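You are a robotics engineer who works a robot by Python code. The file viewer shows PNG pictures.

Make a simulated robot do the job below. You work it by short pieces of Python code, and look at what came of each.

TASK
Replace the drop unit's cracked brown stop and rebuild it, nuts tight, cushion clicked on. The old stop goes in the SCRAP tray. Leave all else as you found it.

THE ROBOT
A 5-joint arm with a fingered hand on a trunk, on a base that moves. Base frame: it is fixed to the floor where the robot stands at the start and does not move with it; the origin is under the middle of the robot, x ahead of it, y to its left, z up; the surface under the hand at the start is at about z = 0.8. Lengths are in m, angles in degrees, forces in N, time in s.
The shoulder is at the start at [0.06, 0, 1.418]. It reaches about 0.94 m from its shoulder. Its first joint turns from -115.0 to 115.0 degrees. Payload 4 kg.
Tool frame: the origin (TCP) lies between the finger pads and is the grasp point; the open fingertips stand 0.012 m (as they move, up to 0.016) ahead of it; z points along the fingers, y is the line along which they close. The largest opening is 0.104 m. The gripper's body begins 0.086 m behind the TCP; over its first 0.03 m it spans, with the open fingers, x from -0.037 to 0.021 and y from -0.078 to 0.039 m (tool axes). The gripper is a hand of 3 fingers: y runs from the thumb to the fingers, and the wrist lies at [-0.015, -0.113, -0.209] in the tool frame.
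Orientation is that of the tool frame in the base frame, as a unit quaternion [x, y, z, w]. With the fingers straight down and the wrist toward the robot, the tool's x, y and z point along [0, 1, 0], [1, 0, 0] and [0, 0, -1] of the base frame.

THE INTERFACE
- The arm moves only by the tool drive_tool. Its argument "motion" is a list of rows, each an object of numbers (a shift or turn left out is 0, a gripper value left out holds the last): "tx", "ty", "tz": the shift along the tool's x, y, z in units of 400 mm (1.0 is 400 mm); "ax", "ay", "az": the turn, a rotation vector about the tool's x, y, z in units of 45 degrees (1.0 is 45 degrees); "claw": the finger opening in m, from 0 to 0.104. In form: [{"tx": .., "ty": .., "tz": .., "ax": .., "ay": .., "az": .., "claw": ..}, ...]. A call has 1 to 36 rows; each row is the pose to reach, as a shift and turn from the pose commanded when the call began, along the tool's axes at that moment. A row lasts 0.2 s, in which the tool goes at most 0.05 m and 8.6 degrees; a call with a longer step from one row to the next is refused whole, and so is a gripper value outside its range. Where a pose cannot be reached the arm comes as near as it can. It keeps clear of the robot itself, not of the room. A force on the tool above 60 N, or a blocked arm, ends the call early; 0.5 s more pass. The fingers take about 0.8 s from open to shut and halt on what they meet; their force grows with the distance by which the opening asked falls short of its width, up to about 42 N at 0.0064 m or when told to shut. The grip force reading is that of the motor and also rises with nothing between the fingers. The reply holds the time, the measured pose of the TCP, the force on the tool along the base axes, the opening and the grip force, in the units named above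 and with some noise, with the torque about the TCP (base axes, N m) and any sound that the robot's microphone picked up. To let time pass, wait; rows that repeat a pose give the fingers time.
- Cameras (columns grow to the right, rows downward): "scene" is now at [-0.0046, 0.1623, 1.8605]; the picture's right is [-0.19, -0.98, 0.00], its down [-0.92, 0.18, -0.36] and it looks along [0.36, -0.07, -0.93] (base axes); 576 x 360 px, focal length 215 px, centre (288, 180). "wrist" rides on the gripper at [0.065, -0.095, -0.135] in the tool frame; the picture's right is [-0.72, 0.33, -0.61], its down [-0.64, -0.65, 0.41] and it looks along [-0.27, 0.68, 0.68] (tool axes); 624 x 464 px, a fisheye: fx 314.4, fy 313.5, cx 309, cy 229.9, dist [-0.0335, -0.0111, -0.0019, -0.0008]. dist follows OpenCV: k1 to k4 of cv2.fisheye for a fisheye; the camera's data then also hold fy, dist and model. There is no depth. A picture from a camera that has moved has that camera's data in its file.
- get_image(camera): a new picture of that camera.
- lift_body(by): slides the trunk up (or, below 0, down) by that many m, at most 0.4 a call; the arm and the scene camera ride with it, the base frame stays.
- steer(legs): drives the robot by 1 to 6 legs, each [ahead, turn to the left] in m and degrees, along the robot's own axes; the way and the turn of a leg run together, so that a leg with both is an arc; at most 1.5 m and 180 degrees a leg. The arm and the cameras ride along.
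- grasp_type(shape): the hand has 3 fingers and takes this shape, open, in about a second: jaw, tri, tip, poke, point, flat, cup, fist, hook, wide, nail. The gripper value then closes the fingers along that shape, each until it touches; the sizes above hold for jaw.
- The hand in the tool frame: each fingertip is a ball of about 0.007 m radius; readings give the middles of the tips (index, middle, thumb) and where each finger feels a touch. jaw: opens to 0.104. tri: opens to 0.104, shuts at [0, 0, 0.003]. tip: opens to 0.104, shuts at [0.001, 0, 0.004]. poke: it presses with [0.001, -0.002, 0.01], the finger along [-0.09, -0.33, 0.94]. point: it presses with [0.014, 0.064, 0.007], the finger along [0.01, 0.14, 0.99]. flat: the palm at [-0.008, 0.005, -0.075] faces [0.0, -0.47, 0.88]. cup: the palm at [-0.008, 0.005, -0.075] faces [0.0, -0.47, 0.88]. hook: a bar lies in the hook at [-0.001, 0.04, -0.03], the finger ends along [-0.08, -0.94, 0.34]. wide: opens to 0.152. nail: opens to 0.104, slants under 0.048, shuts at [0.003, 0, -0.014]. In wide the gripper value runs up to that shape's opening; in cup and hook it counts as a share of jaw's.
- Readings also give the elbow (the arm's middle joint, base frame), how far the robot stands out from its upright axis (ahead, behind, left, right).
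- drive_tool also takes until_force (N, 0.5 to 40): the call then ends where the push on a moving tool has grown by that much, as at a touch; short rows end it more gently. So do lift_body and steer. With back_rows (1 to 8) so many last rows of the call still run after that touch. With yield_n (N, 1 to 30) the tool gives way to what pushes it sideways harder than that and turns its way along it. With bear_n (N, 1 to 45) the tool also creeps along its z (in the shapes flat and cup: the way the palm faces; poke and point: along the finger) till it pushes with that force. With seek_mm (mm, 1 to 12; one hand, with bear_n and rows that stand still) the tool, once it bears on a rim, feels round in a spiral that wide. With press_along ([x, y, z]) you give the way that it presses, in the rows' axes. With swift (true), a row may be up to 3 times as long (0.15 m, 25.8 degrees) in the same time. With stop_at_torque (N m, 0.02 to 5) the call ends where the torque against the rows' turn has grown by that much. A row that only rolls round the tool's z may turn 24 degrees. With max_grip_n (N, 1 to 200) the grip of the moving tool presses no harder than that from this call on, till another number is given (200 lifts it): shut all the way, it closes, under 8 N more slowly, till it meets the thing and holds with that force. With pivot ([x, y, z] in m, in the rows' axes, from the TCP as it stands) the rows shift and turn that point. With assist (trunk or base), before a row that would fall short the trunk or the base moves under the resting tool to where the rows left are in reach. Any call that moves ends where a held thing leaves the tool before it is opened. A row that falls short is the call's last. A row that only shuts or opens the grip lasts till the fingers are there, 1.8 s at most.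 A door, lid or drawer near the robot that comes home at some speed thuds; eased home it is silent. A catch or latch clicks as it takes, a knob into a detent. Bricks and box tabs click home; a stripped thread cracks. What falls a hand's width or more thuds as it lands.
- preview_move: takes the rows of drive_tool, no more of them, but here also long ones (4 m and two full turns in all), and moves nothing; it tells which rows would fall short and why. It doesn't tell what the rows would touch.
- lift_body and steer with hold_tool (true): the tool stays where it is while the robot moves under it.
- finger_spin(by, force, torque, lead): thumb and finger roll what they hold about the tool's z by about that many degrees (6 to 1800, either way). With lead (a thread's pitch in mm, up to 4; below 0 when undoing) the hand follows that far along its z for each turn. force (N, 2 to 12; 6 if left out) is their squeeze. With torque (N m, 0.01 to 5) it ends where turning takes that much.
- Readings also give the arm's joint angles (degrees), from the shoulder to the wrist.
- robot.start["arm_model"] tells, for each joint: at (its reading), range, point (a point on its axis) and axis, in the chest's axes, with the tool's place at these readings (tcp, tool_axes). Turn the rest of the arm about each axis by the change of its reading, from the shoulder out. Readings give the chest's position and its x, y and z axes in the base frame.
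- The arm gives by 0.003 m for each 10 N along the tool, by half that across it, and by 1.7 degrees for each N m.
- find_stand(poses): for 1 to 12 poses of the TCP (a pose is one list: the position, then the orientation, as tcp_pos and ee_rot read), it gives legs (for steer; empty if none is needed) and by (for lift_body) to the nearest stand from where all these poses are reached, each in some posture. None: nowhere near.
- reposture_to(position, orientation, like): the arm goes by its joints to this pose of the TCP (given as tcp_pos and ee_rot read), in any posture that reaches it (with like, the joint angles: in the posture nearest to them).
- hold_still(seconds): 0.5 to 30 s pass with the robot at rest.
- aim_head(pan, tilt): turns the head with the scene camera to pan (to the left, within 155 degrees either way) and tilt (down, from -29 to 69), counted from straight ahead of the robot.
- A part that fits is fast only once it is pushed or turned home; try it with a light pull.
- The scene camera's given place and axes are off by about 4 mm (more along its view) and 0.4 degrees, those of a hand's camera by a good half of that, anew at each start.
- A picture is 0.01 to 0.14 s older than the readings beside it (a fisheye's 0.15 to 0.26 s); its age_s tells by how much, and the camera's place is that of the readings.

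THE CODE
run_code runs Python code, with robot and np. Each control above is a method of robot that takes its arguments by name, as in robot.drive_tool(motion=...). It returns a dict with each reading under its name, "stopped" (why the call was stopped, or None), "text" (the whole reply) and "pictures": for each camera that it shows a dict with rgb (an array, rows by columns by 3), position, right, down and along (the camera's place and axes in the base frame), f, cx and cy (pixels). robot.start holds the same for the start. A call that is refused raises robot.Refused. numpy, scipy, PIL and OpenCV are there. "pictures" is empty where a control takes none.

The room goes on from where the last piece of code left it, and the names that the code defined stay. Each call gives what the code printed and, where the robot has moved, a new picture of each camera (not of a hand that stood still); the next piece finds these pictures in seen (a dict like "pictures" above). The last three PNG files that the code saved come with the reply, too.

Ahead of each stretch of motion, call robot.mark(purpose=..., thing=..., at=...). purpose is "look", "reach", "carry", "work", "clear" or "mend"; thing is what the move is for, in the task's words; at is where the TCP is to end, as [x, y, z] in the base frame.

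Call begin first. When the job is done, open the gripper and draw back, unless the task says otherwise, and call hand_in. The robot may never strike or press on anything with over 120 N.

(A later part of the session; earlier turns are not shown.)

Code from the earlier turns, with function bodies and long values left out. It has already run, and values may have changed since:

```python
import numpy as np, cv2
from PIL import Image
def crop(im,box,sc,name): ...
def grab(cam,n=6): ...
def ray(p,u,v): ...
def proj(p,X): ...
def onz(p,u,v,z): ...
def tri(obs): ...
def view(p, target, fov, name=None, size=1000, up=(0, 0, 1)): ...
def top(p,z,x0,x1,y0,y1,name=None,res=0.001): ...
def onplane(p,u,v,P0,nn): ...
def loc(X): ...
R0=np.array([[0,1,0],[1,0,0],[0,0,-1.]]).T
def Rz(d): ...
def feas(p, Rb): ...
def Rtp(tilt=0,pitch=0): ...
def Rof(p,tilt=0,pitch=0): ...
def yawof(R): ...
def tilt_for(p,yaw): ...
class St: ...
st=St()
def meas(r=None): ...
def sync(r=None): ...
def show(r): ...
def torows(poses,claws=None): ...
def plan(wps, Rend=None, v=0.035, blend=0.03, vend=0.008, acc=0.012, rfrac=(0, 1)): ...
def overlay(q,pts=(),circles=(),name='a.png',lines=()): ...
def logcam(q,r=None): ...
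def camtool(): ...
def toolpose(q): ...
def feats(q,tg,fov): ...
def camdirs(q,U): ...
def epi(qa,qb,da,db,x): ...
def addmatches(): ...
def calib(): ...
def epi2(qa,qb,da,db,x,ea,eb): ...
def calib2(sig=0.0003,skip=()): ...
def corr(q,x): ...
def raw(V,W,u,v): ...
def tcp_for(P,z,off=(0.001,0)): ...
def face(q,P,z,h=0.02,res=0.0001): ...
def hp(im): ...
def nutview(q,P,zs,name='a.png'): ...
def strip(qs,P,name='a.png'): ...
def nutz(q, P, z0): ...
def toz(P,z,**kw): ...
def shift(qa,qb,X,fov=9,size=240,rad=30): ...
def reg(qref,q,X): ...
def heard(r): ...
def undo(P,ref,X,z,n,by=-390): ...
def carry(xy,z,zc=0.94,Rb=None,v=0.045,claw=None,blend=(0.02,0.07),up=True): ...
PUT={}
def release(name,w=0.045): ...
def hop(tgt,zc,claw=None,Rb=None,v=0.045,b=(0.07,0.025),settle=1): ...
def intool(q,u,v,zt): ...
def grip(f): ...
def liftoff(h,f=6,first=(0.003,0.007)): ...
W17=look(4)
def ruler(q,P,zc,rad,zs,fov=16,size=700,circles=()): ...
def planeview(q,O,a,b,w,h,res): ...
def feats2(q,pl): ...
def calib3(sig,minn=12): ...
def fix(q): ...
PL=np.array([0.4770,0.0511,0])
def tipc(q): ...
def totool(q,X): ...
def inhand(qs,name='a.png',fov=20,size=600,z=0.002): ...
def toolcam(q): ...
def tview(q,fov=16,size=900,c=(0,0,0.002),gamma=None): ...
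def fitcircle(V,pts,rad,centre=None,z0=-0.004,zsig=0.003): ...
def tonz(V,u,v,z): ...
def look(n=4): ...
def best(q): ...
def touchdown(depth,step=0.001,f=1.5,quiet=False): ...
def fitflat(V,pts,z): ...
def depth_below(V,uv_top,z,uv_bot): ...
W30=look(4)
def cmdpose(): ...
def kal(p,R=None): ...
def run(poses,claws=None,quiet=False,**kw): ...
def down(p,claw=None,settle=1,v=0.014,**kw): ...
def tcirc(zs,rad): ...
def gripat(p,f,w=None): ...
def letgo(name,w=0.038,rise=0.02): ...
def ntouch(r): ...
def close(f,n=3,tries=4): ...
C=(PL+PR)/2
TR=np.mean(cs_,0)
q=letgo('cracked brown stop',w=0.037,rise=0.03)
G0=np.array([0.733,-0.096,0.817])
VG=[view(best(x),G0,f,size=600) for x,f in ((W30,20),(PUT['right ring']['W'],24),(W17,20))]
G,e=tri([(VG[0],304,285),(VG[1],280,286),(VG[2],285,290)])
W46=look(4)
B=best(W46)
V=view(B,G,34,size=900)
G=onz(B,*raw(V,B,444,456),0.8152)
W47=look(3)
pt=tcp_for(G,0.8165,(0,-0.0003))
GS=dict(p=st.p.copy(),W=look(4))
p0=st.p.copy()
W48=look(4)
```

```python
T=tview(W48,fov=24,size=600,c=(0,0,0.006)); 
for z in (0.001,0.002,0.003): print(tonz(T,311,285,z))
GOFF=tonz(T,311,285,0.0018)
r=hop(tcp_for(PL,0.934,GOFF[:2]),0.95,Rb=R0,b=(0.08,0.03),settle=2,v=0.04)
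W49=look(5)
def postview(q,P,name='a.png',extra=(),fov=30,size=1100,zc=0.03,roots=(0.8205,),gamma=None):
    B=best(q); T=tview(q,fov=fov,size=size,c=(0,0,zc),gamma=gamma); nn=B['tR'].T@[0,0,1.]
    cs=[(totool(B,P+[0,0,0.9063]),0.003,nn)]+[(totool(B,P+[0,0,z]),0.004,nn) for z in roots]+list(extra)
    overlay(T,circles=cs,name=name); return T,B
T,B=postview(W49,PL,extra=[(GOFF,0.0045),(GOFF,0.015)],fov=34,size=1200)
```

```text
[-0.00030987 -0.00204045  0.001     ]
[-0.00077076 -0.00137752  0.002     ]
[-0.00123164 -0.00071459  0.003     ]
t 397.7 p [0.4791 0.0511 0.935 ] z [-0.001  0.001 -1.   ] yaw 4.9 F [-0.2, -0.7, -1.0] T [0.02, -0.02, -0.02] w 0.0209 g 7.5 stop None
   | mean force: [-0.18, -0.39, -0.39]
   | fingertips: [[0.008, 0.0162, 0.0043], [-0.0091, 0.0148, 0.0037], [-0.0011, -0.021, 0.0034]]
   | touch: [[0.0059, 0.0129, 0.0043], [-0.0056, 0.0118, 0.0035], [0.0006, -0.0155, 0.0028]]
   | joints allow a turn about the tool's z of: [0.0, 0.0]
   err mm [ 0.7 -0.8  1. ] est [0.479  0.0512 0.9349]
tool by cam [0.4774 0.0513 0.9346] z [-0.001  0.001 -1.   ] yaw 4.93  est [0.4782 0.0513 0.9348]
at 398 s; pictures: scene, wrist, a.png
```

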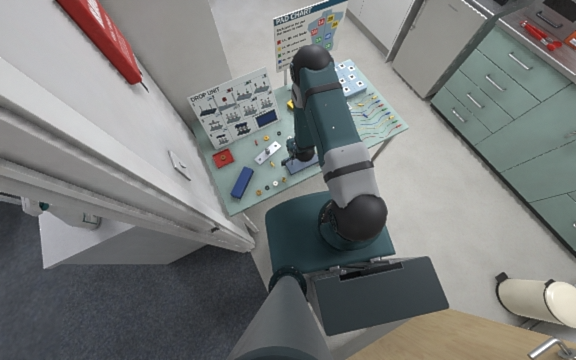

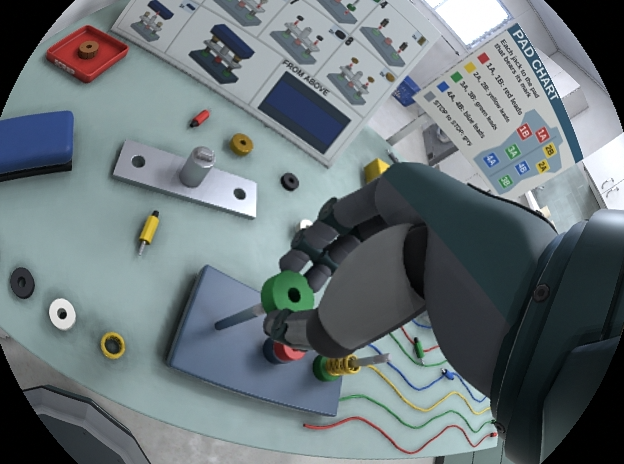

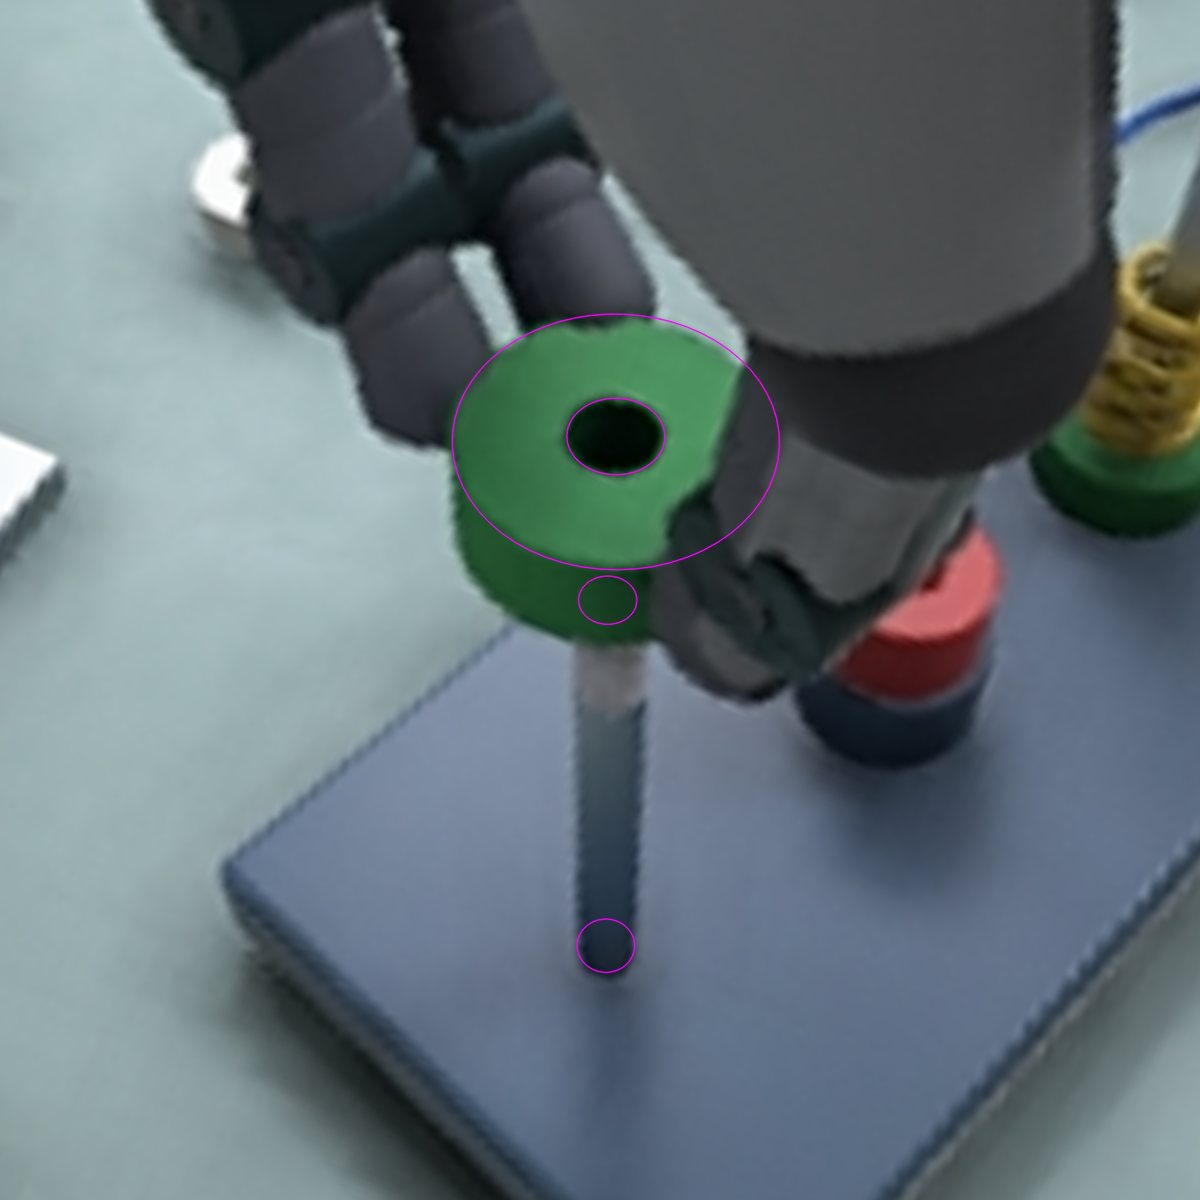

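```python
print(totool(B,PL+[0,0,0.9063]),GOFF)
def thread_on(P,off,zs,f=2.5,settle=1):
    ps=[]
    for z in zs:
        p=tcp_for(P,z,off); ps.append((p,feas(p,st.R)))
    return run(ps+[ps[-1]]*settle,until_force=f)
r=thread_on(PL,GOFF[:2],[0.930,0.926,0.923,0.921,0.9195,0.918,0.9165,0.915,0.912,0.908,0.904,0.900])
W50=look(3); Image.fromarray(tview(W50,fov=24,size=700,c=(0,0,0.006))['rgb']).save('a.png')
```

```text
[-6.57492226e-05 -1.23063198e-03  2.84585308e-02] [-0.00067858 -0.00151011  0.0018    ]
t 399.8 p [0.4785 0.0538 0.9199] z [-0.     0.003 -1.   ] yaw 5.1 F [-0.4, 0.1, 0.8] T [0.0, 0.0, 0.01] w 0.0206 g 8.6 stop stopped in row 8: the force on the tool changed by as much as was asked; the commanded pose now lies on the row's line, as far along as the tool got
   | fingertips: [[0.008, 0.0162, 0.0043], [-0.0091, 0.0148, 0.0037], [-0.0011, -0.021, 0.0034]]
   | touch: [[0.0058, 0.0117, 0.0036], [-0.006, 0.0122, 0.0043], [-0.0005, -0.0156, 0.0028]]
   | joints allow a turn about the tool's z of: [0.0, 0.0]
   | stopped in row 8: the force on the tool changed by as much as was asked; the commanded pose now lies on the row's line, as far along as the tool got
   err mm [ 0.1  1.9 19.9] est [0.4784 0.0519 0.9199]
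tool by cam [0.4786 0.0531 0.9199] z [-0.001  0.002 -1.   ] yaw 4.99  est [0.4785 0.0524 0.9199]
at 400 s; pictures: scene, wrist, a.png
```

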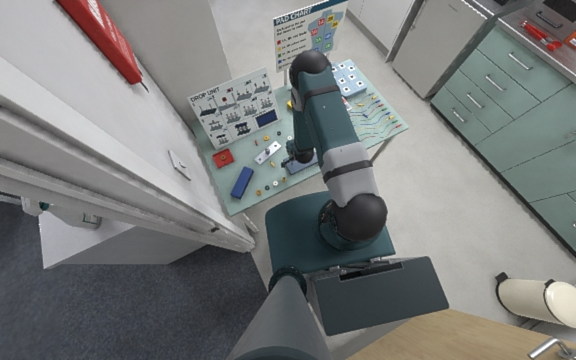

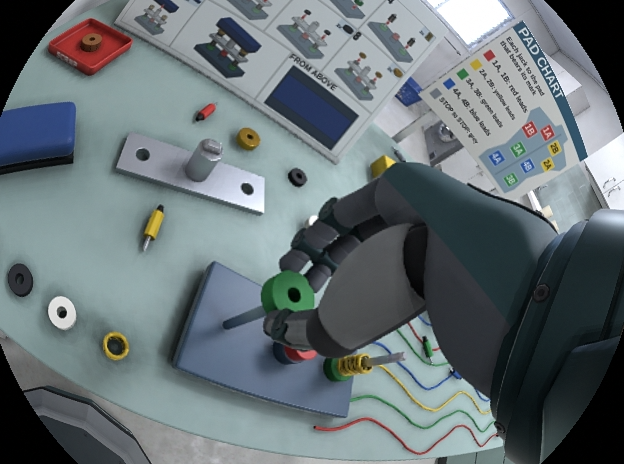

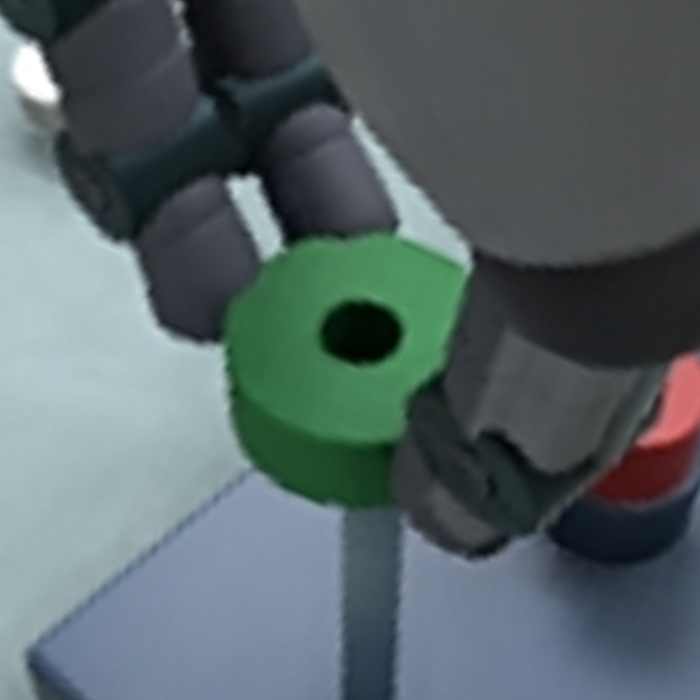

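```python
T,B=postview(W50,PL,extra=[(GOFF,0.0045),(GOFF,0.015)],fov=34,size=1200)
print(totool(B,PL+[0,0,0.9063]))
```

```text
[-0.00119115 -0.00159951  0.01360194]
at 400 s; pictures: a.png
```

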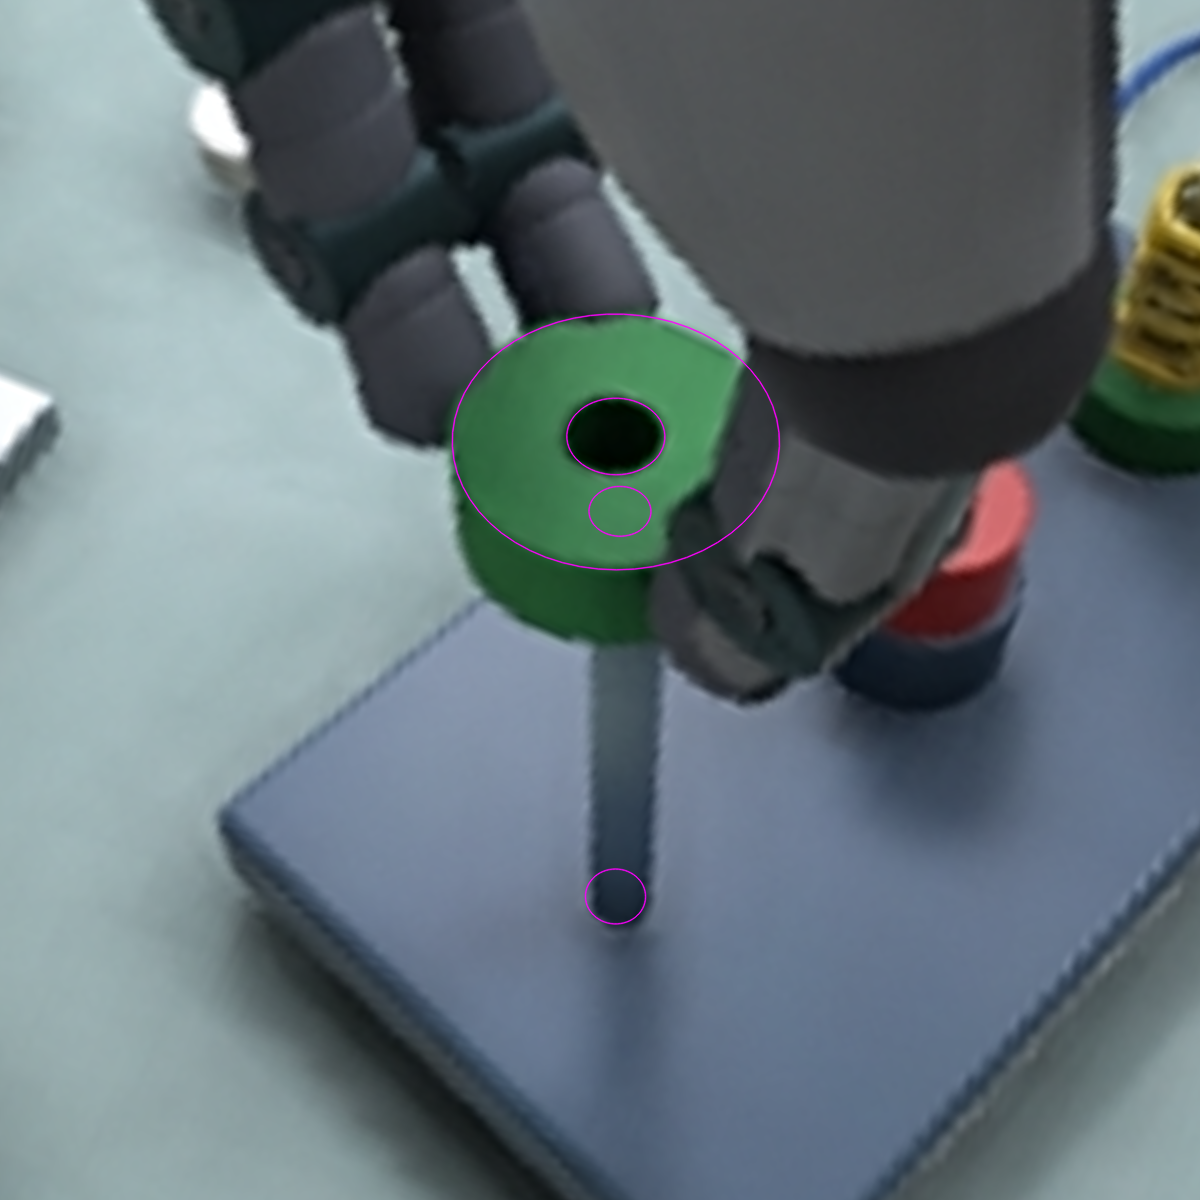

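```python
robot.mark(purpose='work',thing='new green stop',at=[*PL[:2],0.833])
def seek(bear=4,mm=3,n=3,**kw):
    return run([(st.p,st.R)]*n,bear_n=bear,seek_mm=mm,**kw)
r=seek(4,3)
W51=look(3); Image.fromarray(tview(W51,fov=24,size=700,c=(0,0,0.006))['rgb']).save('a.png')
```

```text
t 415.1 p [0.4782 0.0525 0.8732] z [-0.001  0.001 -1.   ] yaw 4.9 F [-0.1, -0.9, -0.3] T [-0.01, 0.01, 0.02] w 0.0206 g 8.1 stop None
   | mean force: [0.13, -0.18, 0.81]
   | fingertips: [[0.0086, 0.0161, 0.0042], [-0.0097, 0.0165, 0.0049], [-0.0011, -0.021, 0.0034]]
   | touch: [[0.0066, 0.0117, 0.0045], [-0.0072, 0.0116, 0.0047], [0.0003, -0.0148, 0.0032]]
   | joints allow a turn about the tool's z of: [0.0, 0.0]
   | the tool went since the first touch: [-0.0004, -0.0024, -0.0457]
   err mm [ -0.3   0.1 -46.7] est [0.4782 0.0525 0.8732]
tool by cam [0.4792 0.0521 0.873 ] z [ 0.001  0.    -1.   ] yaw 5.03  est [0.4787 0.0523 0.8731]
at 415 s; pictures: scene, wrist, a.png
```

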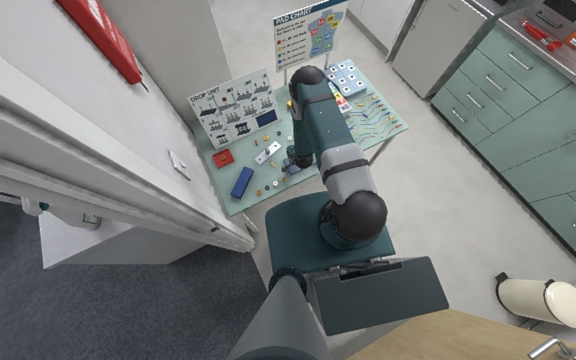

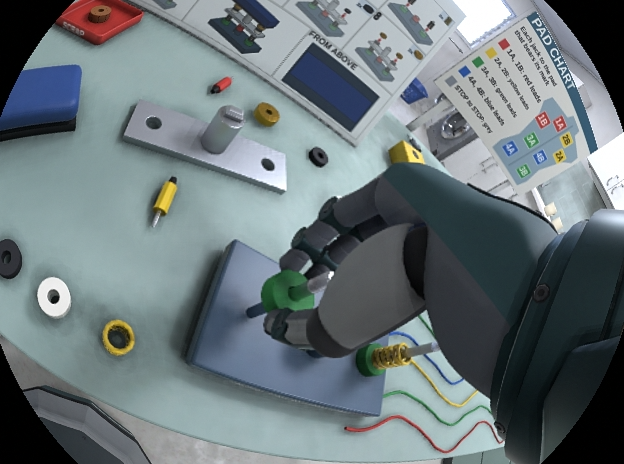

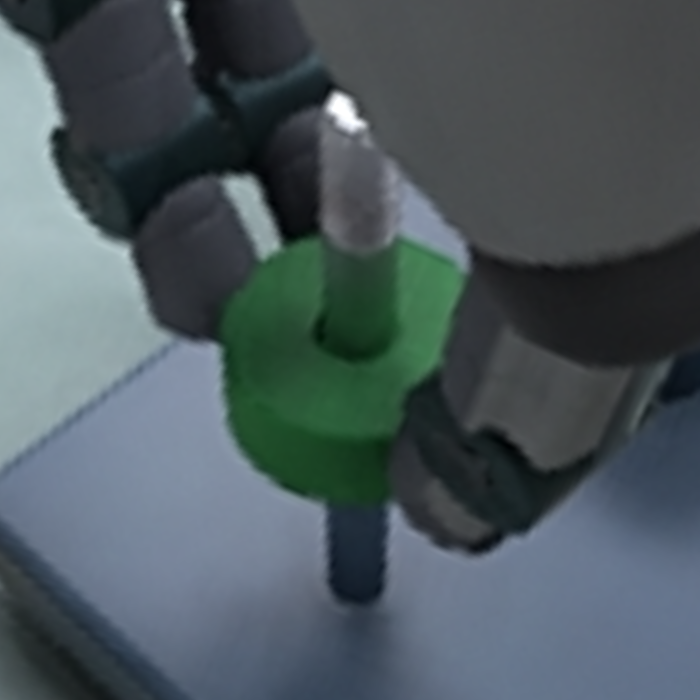

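```python
p0=st.p.copy()
r=run([(np.array([p0[0]-0.0003,p0[1]-0.0002,z]),st.R) for z in (0.868,0.863,0.858,0.853,0.848,0.843,0.839,0.837,0.8355,0.834,0.8325,0.831,0.8295)],until_force=5)
W52=look(3); Image.fromarray(tview(W52,fov=24,size=700,c=(0,0,0.006))['rgb']).save('a.png')
```

```text
t 418.4 p [0.4767 0.0507 0.8326] z [-0.001  0.001 -1.   ] yaw 4.9 F [1.4, -0.5, 1.5] T [0.02, 0.02, -0.01] w 0.0223 g 7.8 stop stopped in row 13: the force on the tool changed by as much as was asked; the commanded pose now lies on the row's line, as far along as the tool got
   | fingertips: [[0.0086, 0.0161, 0.0042], [-0.0096, 0.0163, 0.0042], [-0.0011, -0.021, 0.0034]]
   | touch: [[0.0049, 0.0125, 0.0038], [-0.0064, 0.0116, 0.0035], [0.0001, -0.0163, 0.003]]
   | joints allow a turn about the tool's z of: [0.0, 0.0]
   | stopped in row 13: the force on the tool changed by as much as was asked; the commanded pose now lies on the row's line, as far along as the tool got
   err mm [-1.7 -1.4  3.1] est [0.4784 0.0521 0.8326]
tool by cam [0.478  0.0506 0.8325] z [ 0.    -0.001 -1.   ] yaw 5.04  est [0.4782 0.0514 0.8325]
at 418 s; pictures: scene, wrist, a.png
```

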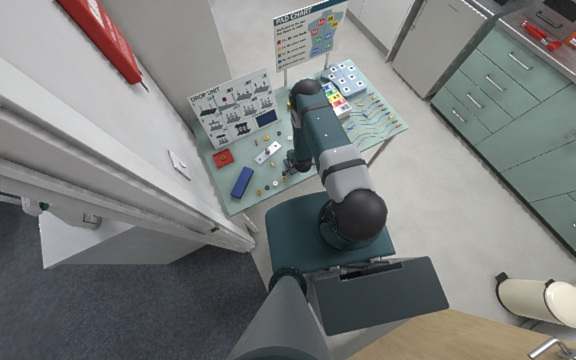

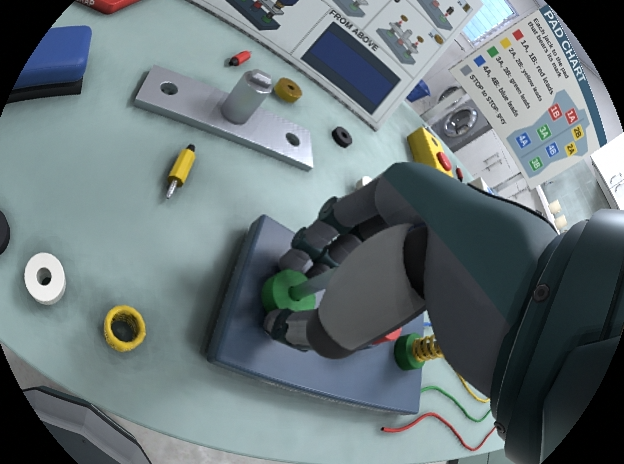

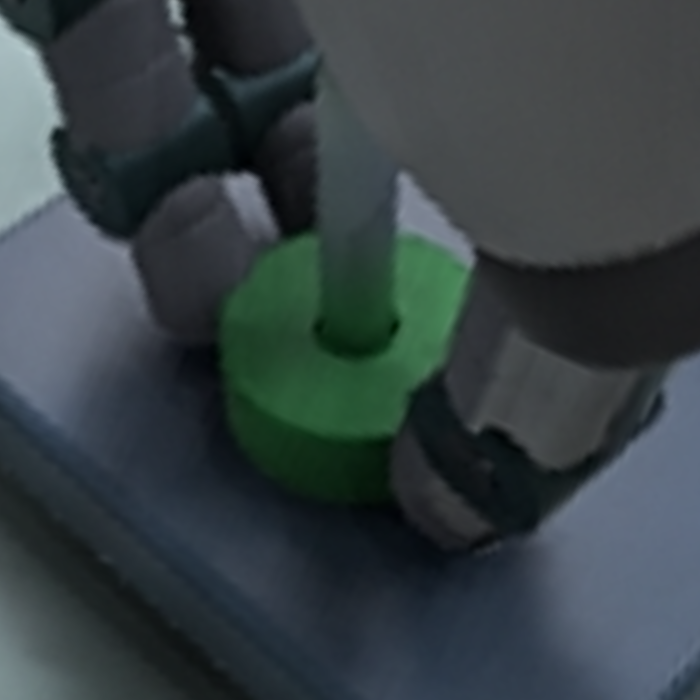

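```python
robot.mark(purpose='clear',thing='new green stop',at=[*PL[:2],0.93])
r=run([(st.p,st.R)],[0.042],quiet=True)
XSP=PUT['left spring']['X']
robot.mark(purpose='reach',thing='left spring',at=[*XSP[:2],0.826])
r=hop(tcp_for(XSP,0.846,(0,-0.0012)),0.95,claw=0.038,Rb=R0,b=(0.022,0.04),settle=2,v=0.035)
W53=look(4); B=best(W53)
V=view(B,XSP,24,size=800); overlay(V,circles=[(XSP,0.01)],name='a.png')
view(B,PL+[0,0,0.85],34,'b.png',size=800);
```

```text
t 422.8 p [0.4016 0.1113 0.8479] z [-0.002 -0.003 -1.   ] yaw 15.9 F [0.8, 0.0, 0.0] T [0.0, -0.02, -0.02] w 0.0386 g 0.1 stop None
   | mean force: [0.03, -0.11, -0.09]
   | fingertips: [[0.0086, 0.0265, 0.0041], [-0.0087, 0.0275, 0.0034], [0.0, -0.0273, 0.0034]]
   | joints allow a turn about the tool's z of: [0.0, 0.0]
   err mm [-0.   0.9  1.9] est [0.4016 0.111  0.8474]
tool by cam [0.3996 0.1132 0.8491] z [-0.003 -0.002 -1.   ] yaw 15.89  est [0.4008 0.1119 0.8481]
at 423 s; pictures: scene, wrist, a.png, b.png
```

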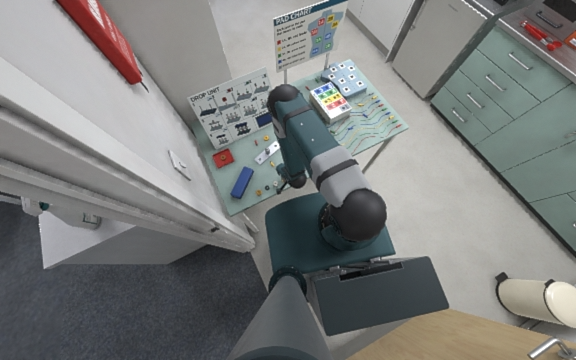

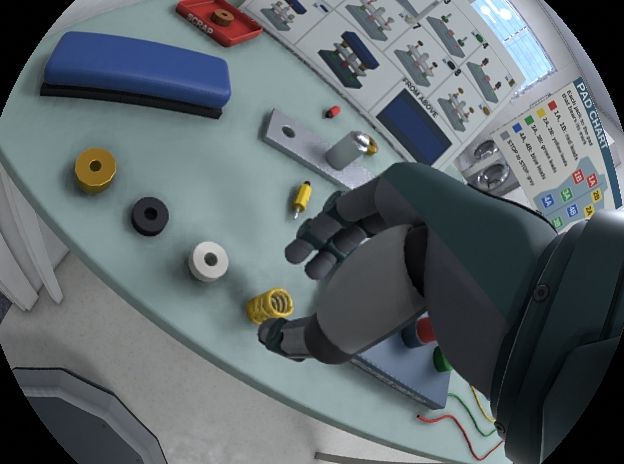

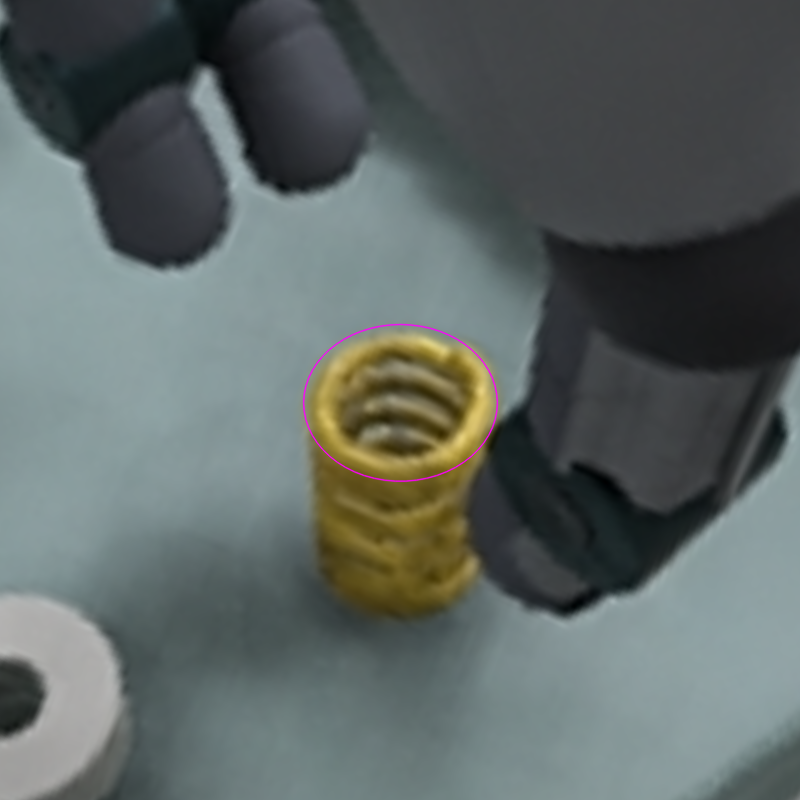

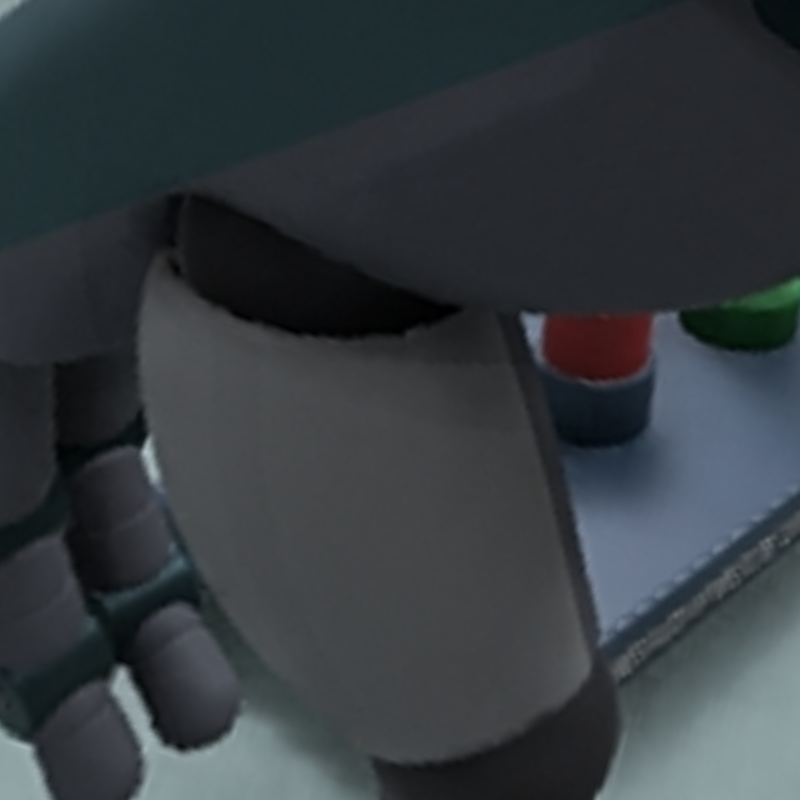

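```python
r=down(tcp_for(XSP,0.8265,(0,-0.0012)),claw=0.034,settle=1,v=0.012)
robot.mark(purpose='carry',thing='left spring',at=[*PL[:2],0.86])
r=close(6)
W54=look(3)
r=hop(tcp_for(PL,0.942,(0,-0.0015)),0.96,Rb=R0,b=(0.04,0.015),settle=2,v=0.035)
W55=look(4)
T,B=postview(W55,PL,fov=34,size=1000,roots=(0.8325,),extra=[(np.array([0,-0.0015,-0.004]),0.01),(np.array([0,-0.0015,0.0265]),0.01)])
```

```text
t 423.8 p [0.4035 0.1095 0.8242] z [ 0.001 -0.006 -1.   ] yaw 15.8 F [0.3, 0.2, -0.5] T [0.0, 0.01, -0.01] w 0.0326 g 0.1 stop None
   | fingertips: [[0.0089, 0.0244, 0.0042], [-0.009, 0.0237, 0.0044], [-0.0001, -0.0254, 0.0026]]
   | joints allow a turn about the tool's z of: [0.0, 0.0]
   err mm [ 1.9 -0.9 -2.3] est [0.4024 0.11   0.8255]
t 425.7 p [0.4036 0.1093 0.8245] z [ 0.001 -0.006 -1.   ] yaw 15.8 F [0.7, -0.4, -0.2] T [0.01, 0.02, 0.01] w 0.0123 g 4.9 stop None
   | mean force: [-0.29, -0.6, 0.41]
   | fingertips: [[0.0088, 0.0124, 0.0039], [-0.0082, 0.0142, 0.0037], [0.0008, -0.0131, 0.0025]]
   | touch: [[0.0062, 0.0089, 0.0038], [-0.006, 0.0101, 0.0043], [-0.001, -0.0086, 0.0025]]
   | joints allow a turn about the tool's z of: [0.0, 0.0]
tool by cam [0.4021 0.1089 0.8245] z [ 0.    -0.004 -1.   ] yaw 15.76  est [0.4023 0.1097 0.8252]
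t 428.2 p [0.4765 0.0508 0.9415] z [ 0.    -0.006 -1.   ] yaw 5.3 F [-0.9, -0.1, 0.6] T [-0.03, -0.01, 0.0] w 0.0118 g 6.1 stop None
   | mean force: [0.23, -0.09, -0.32]
   | fingertips: [[0.0081, 0.0131, 0.0036], [-0.0082, 0.0142, 0.0037], [0.0008, -0.0131, 0.0025]]
   | touch: [[0.0051, 0.0091, 0.0043], [-0.0059, 0.0095, 0.0037], [-0.0012, -0.0081, 0.0029]]
   | joints allow a turn about the tool's z of: [0.0, 0.0]
   err mm [-2.  -0.4 -0.5] est [0.4771 0.0509 0.9416]
tool by cam [0.4766 0.0494 0.9409] z [ 0.001 -0.003 -1.   ] yaw 5.15  est [0.4769 0.0503 0.9414]
at 428 s; pictures: scene, wrist, a.png
```

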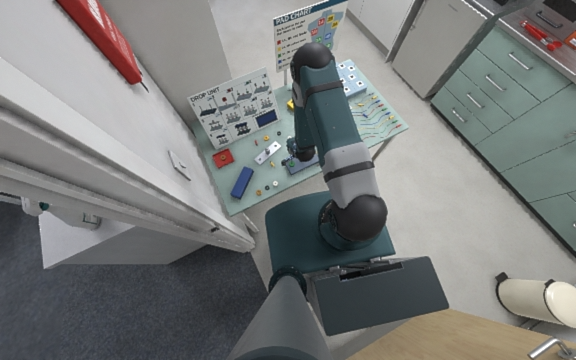

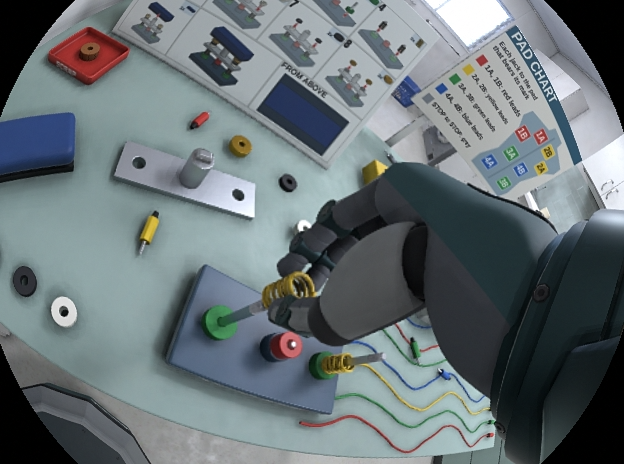

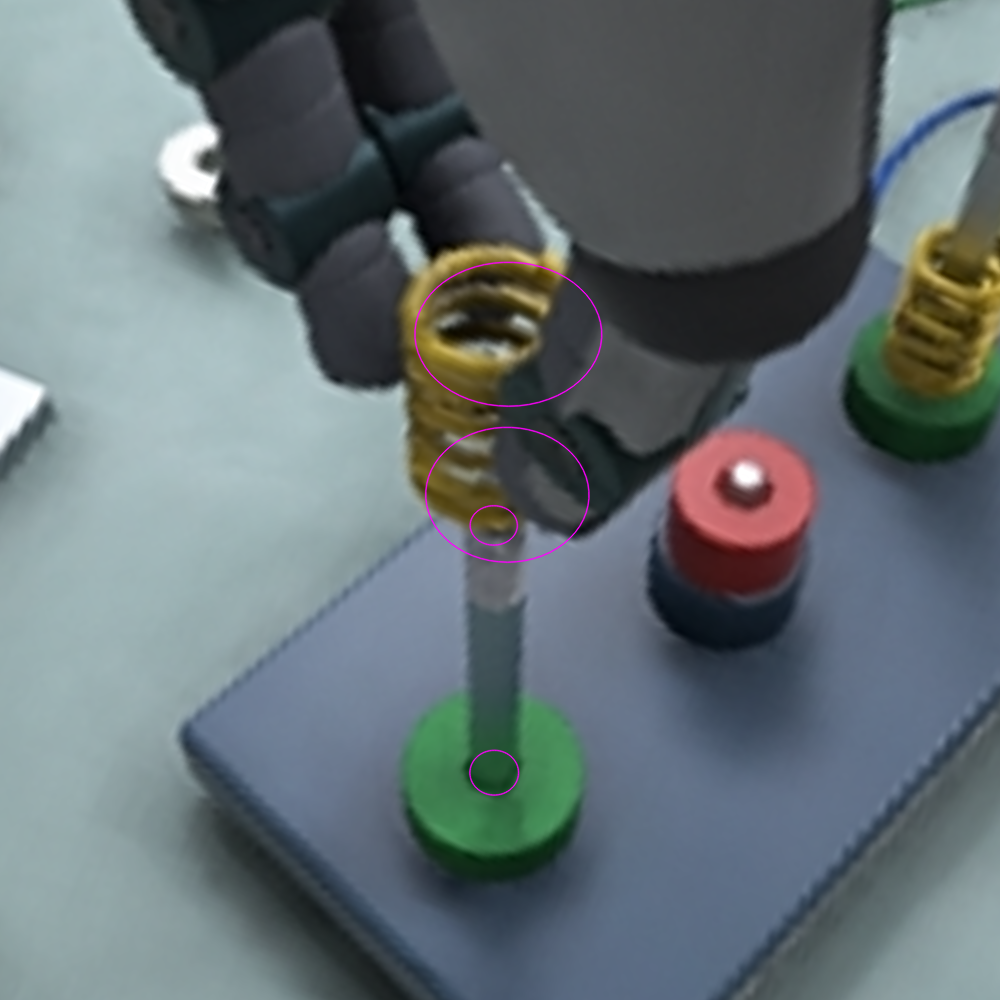

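```python
r=thread_on(PL,(0,0.001),[0.937,0.933,0.930,0.927,0.923,0.918],f=2.5,settle=0)
assert not r['stopped']
p0=st.p.copy()
r=down([p0[0],p0[1],0.864],settle=0,v=0.016)
r=touchdown(0.011,step=0.0012,f=1.8)
W56=look(3); Image.fromarray(tview(W56,fov=26,size=700,c=(0,0,0.01))['rgb']).save('a.png')
```

```text
t 429.9 p [0.4769 0.0506 0.9176] z [ 0.002 -0.004 -1.   ] yaw 5.4 F [0.0, 0.2, -0.6] T [0.01, -0.01, 0.01] w 0.0124 g 6.3 stop None
   | fingertips: [[0.0092, 0.0137, 0.0047], [-0.0082, 0.0142, 0.0037], [0.0008, -0.0131, 0.0025]]
   | touch: [[0.0052, 0.0088, 0.0045], [-0.0062, 0.01, 0.0035], [0.0, -0.0077, 0.0031]]
   | joints allow a turn about the tool's z of: [0.0, 0.0]
   err mm [ 0.9 -0.4 -0.4] est [0.4764 0.0508 0.9178]
t 431.4 p [0.477  0.0508 0.8633] z [ 0.002 -0.004 -1.   ] yaw 5.3 F [-0.4, 0.4, -0.1] T [-0.02, 0.01, -0.01] w 0.0125 g 6.3 stop None
   | fingertips: [[0.0088, 0.0137, 0.0041], [-0.0082, 0.0142, 0.0037], [0.0008, -0.0131, 0.0025]]
   | touch: [[0.0042, 0.0092, 0.0043], [-0.0047, 0.0103, 0.0036], [-0.0004, -0.0075, 0.0034]]
   | joints allow a turn about the tool's z of: [0.0, 0.0]
   err mm [ 0.6 -0.  -0.7] est [0.4767 0.0508 0.8637]
t 433.4 p [0.4765 0.0496 0.857 ] z [ 0.    -0.006 -1.   ] yaw 5.3 F [0.4, 0.4, 0.8] T [0.0, -0.07, -0.01] w 0.0123 g 5.4 stop stopped in row 8: the force on the tool changed by as much as was asked; the commanded pose now lies on the row's line, as far along as the tool got
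   | fingertips: [[0.0088, 0.0137, 0.0041], [-0.0082, 0.0142, 0.0037], [0.0012, -0.0123, 0.0029]]
   | touch: [[0.0055, 0.009, 0.0039], [-0.0059, 0.0097, 0.0041], [0.0013, -0.0088, 0.0034]]
   | joints allow a turn about the tool's z of: [0.0, 0.0]
   | stopped in row 8: the force on the tool changed by as much as was asked; the commanded pose now lies on the row's line, as far along as the tool got
   err mm [-0.2 -1.2  5.3] est [0.4767 0.0508 0.857 ]
tool by cam [0.4772 0.0505 0.8567] z [ 0.    -0.003 -1.   ] yaw 5.24  est [0.4769 0.0507 0.8568]
at 434 s; pictures: scene, wrist, a.png
```

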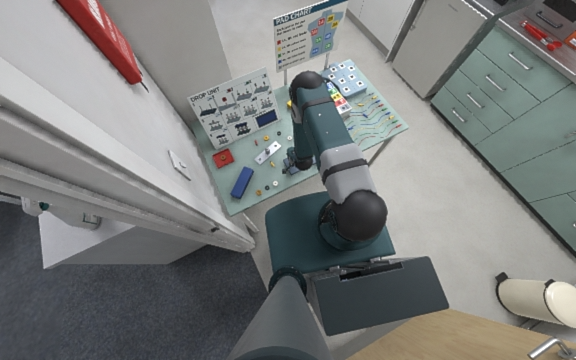

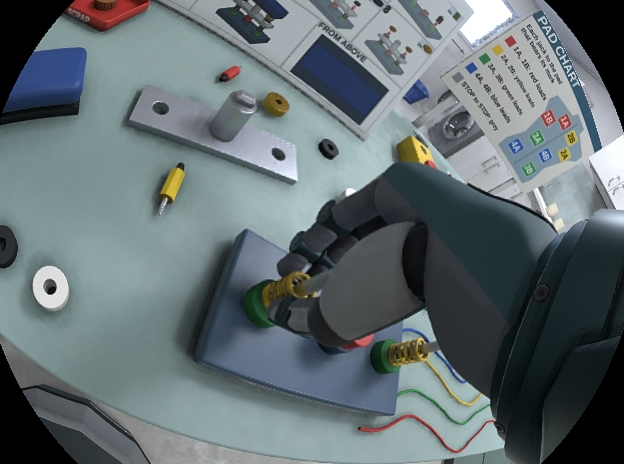

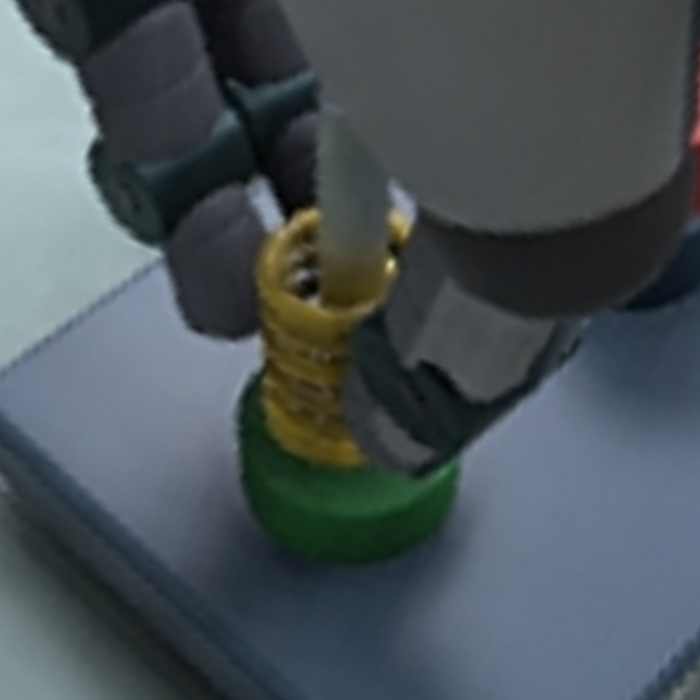

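```python
p=st.p+st.R@np.array([-0.0009,-0.0006,-0.0004])
robot.mark(purpose='clear',thing='left spring',at=[*PL[:2],0.93])
r=run([(p,st.R),(p,st.R),(p,st.R),(p,st.R)],[None,None,0.024,0.038],quiet=True)
W57=look(3)
XP=np.array([0.5795,0.1705,0])
robot.mark(purpose='reach',thing='plate',at=[*XP[:2],0.838])
r=hop(XP+[0,0,0.872],0.95,claw=0.044,Rb=R0,b=(0.022,0.05),settle=2,v=0.04)
W58=look(4); B=best(W58)
Image.fromarray(tview(W57,fov=26,size=700,c=(0,0,0.01))['rgb']).save('a.png')
im=top(B,0.808,0.49,0.67,0.07,0.27,'b.png',0.0002)
V=view(B,XP+[0,0,0.84],24,size=700); overlay(V,circles=[(XP+[0,0,0.8475],0.013),(XP+[0,0,0.808],0.013)],name='c.png');
```

```text
tool by cam [0.4757 0.0514 0.857 ] z [-0.    -0.003 -1.   ] yaw 5.2  est [0.4765 0.0501 0.8571]
t 438.2 p [0.5782 0.1702 0.8738] z [-0.004 -0.002 -1.   ] yaw 16.8 F [0.2, 0.3, -0.9] T [0.0, 0.02, 0.0] w 0.0423 g 0.1 stop None
   | mean force: [-0.31, 0.02, 0.71]
   | fingertips: [[0.0089, 0.0294, 0.0042], [-0.009, 0.0288, 0.0034], [0.0006, -0.0302, 0.0032]]
   | joints allow a turn about the tool's z of: [0.0, 0.0]
   err mm [-1.3 -0.3  1.8] est [0.5786 0.1703 0.8733]
tool by cam [0.5783 0.1713 0.8748] z [-0.004 -0.001 -1.   ] yaw 16.72  est [0.5784 0.1707 0.8739]
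at 438 s; pictures: scene, wrist, a.png, b.png, c.png
```

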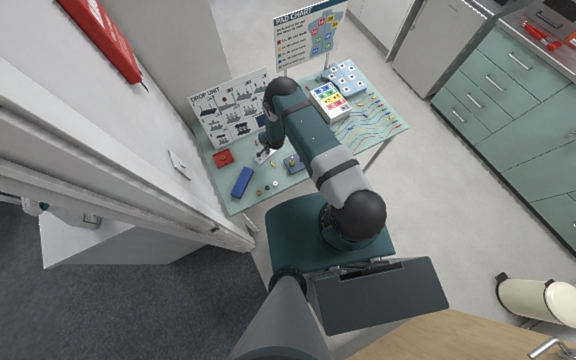

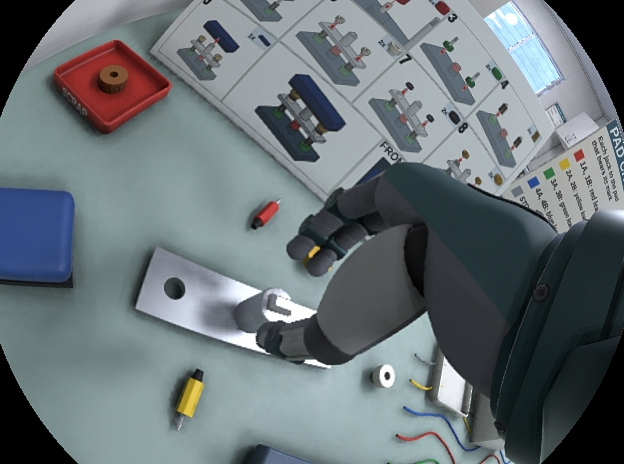

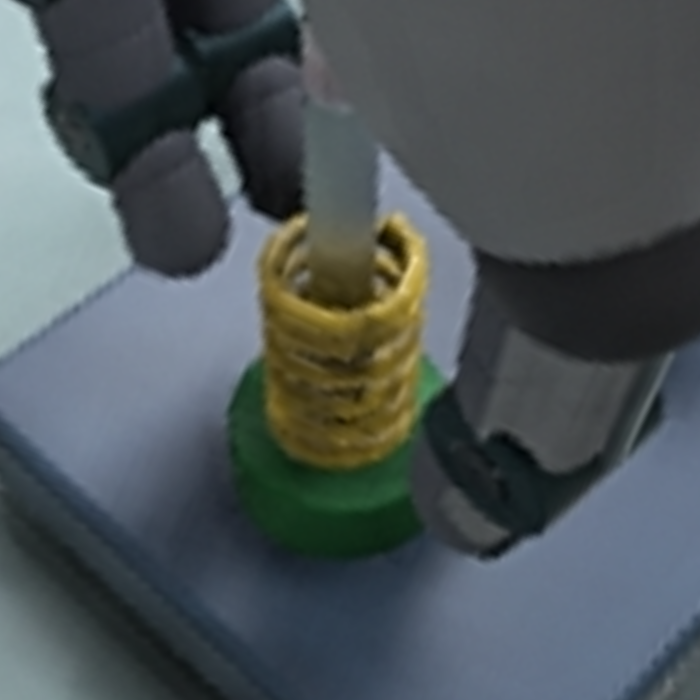

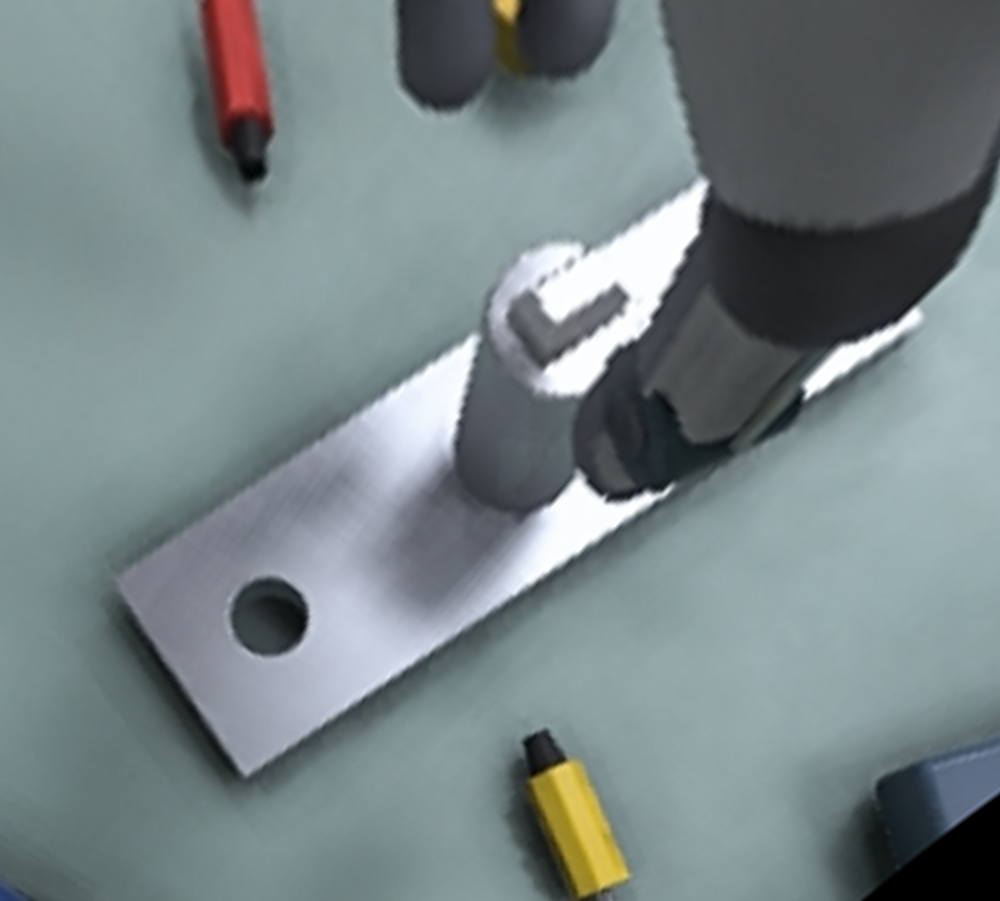

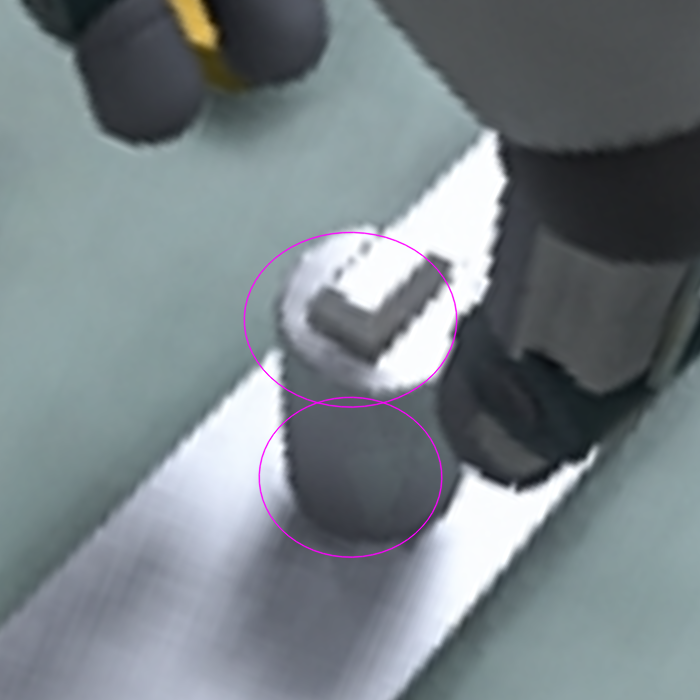

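```python
XP=np.array([0.5803,0.1667,0])
r=down(tcp_for(XP,0.8385,(0,0.0003))+[0,0.0005,0],claw=0.040,settle=1,v=0.014)
robot.mark(purpose='carry',thing='plate',at=[*C[:2],0.903])
r=close(16)
W59=look(3)
r=hop(tcp_for(C,0.952,(0,0.0003)),0.97,Rb=R0,b=(0.05,0.015),settle=2,v=0.035)
W60=look(5); B=best(W60)
T=tview(W60,fov=64,size=1300,c=(0.02,0,0.025)); Image.fromarray(T['rgb']).save('a.png')
```

```text
t 439.5 p [0.5786 0.1688 0.8378] z [-0.004 -0.005 -1.   ] yaw 16.7 F [-0.3, 0.9, -0.5] T [0.03, 0.01, 0.0] w 0.0397 g 0.1 stop None
   | fingertips: [[0.0092, 0.0267, 0.0042], [-0.0093, 0.0268, 0.0042], [-0.0001, -0.0278, 0.0026]]
   | joints allow a turn about the tool's z of: [0.0, 0.0]
   err mm [-1.4  1.7 -0.7] est [0.5794 0.1679 0.8382]
t 441.2 p [0.5785 0.1689 0.8378] z [-0.002 -0.003 -1.   ] yaw 16.7 F [-0.8, 0.1, 0.2] T [-0.02, -0.01, 0.04] w 0.0203 g 16.1 stop None
   | mean force: [-0.14, 0.14, 0.1]
   | fingertips: [[0.0081, 0.0158, 0.0049], [-0.0097, 0.0179, 0.0029], [0.0003, -0.0159, 0.0028]]
   | touch: [[0.0052, 0.0121, 0.0041], [-0.0071, 0.0129, 0.003], [-0.0005, -0.0103, 0.0029]]
   | joints allow a turn about the tool's z of: [0.0, 0.0]
tool by cam [0.5798 0.1677 0.8382] z [-0.002 -0.004 -1.   ] yaw 16.64  est [0.5795 0.1678 0.8382]
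t 444.1 p [ 0.4932 -0.0067  0.9493] z [-0.003  0.003 -1.   ] yaw -2.9 F [-0.8, 0.2, -2.2] T [-0.02, 0.02, -0.01] w 0.0196 g 15.7 stop None
   | mean force: [0.06, -0.06, -3.11]
   | fingertips: [[0.0091, 0.015, 0.0041], [-0.0097, 0.0188, 0.0043], [-0.0002, -0.016, 0.0019]]
   | touch: [[0.0062, 0.0115, 0.0033], [-0.0065, 0.0141, 0.0025], [-0.0005, -0.011, 0.0033]]
   | joints allow a turn about the tool's z of: [0.0, 0.0]
   err mm [-0.7 -0.3 -2.7] est [ 0.4933 -0.0066  0.9498]
tool by cam [ 0.4934 -0.0056  0.95  ] z [-0.004  0.001 -1.   ] yaw -2.92  est [ 0.4934 -0.0062  0.9499]
at 444 s; pictures: scene, wrist, a.png
```

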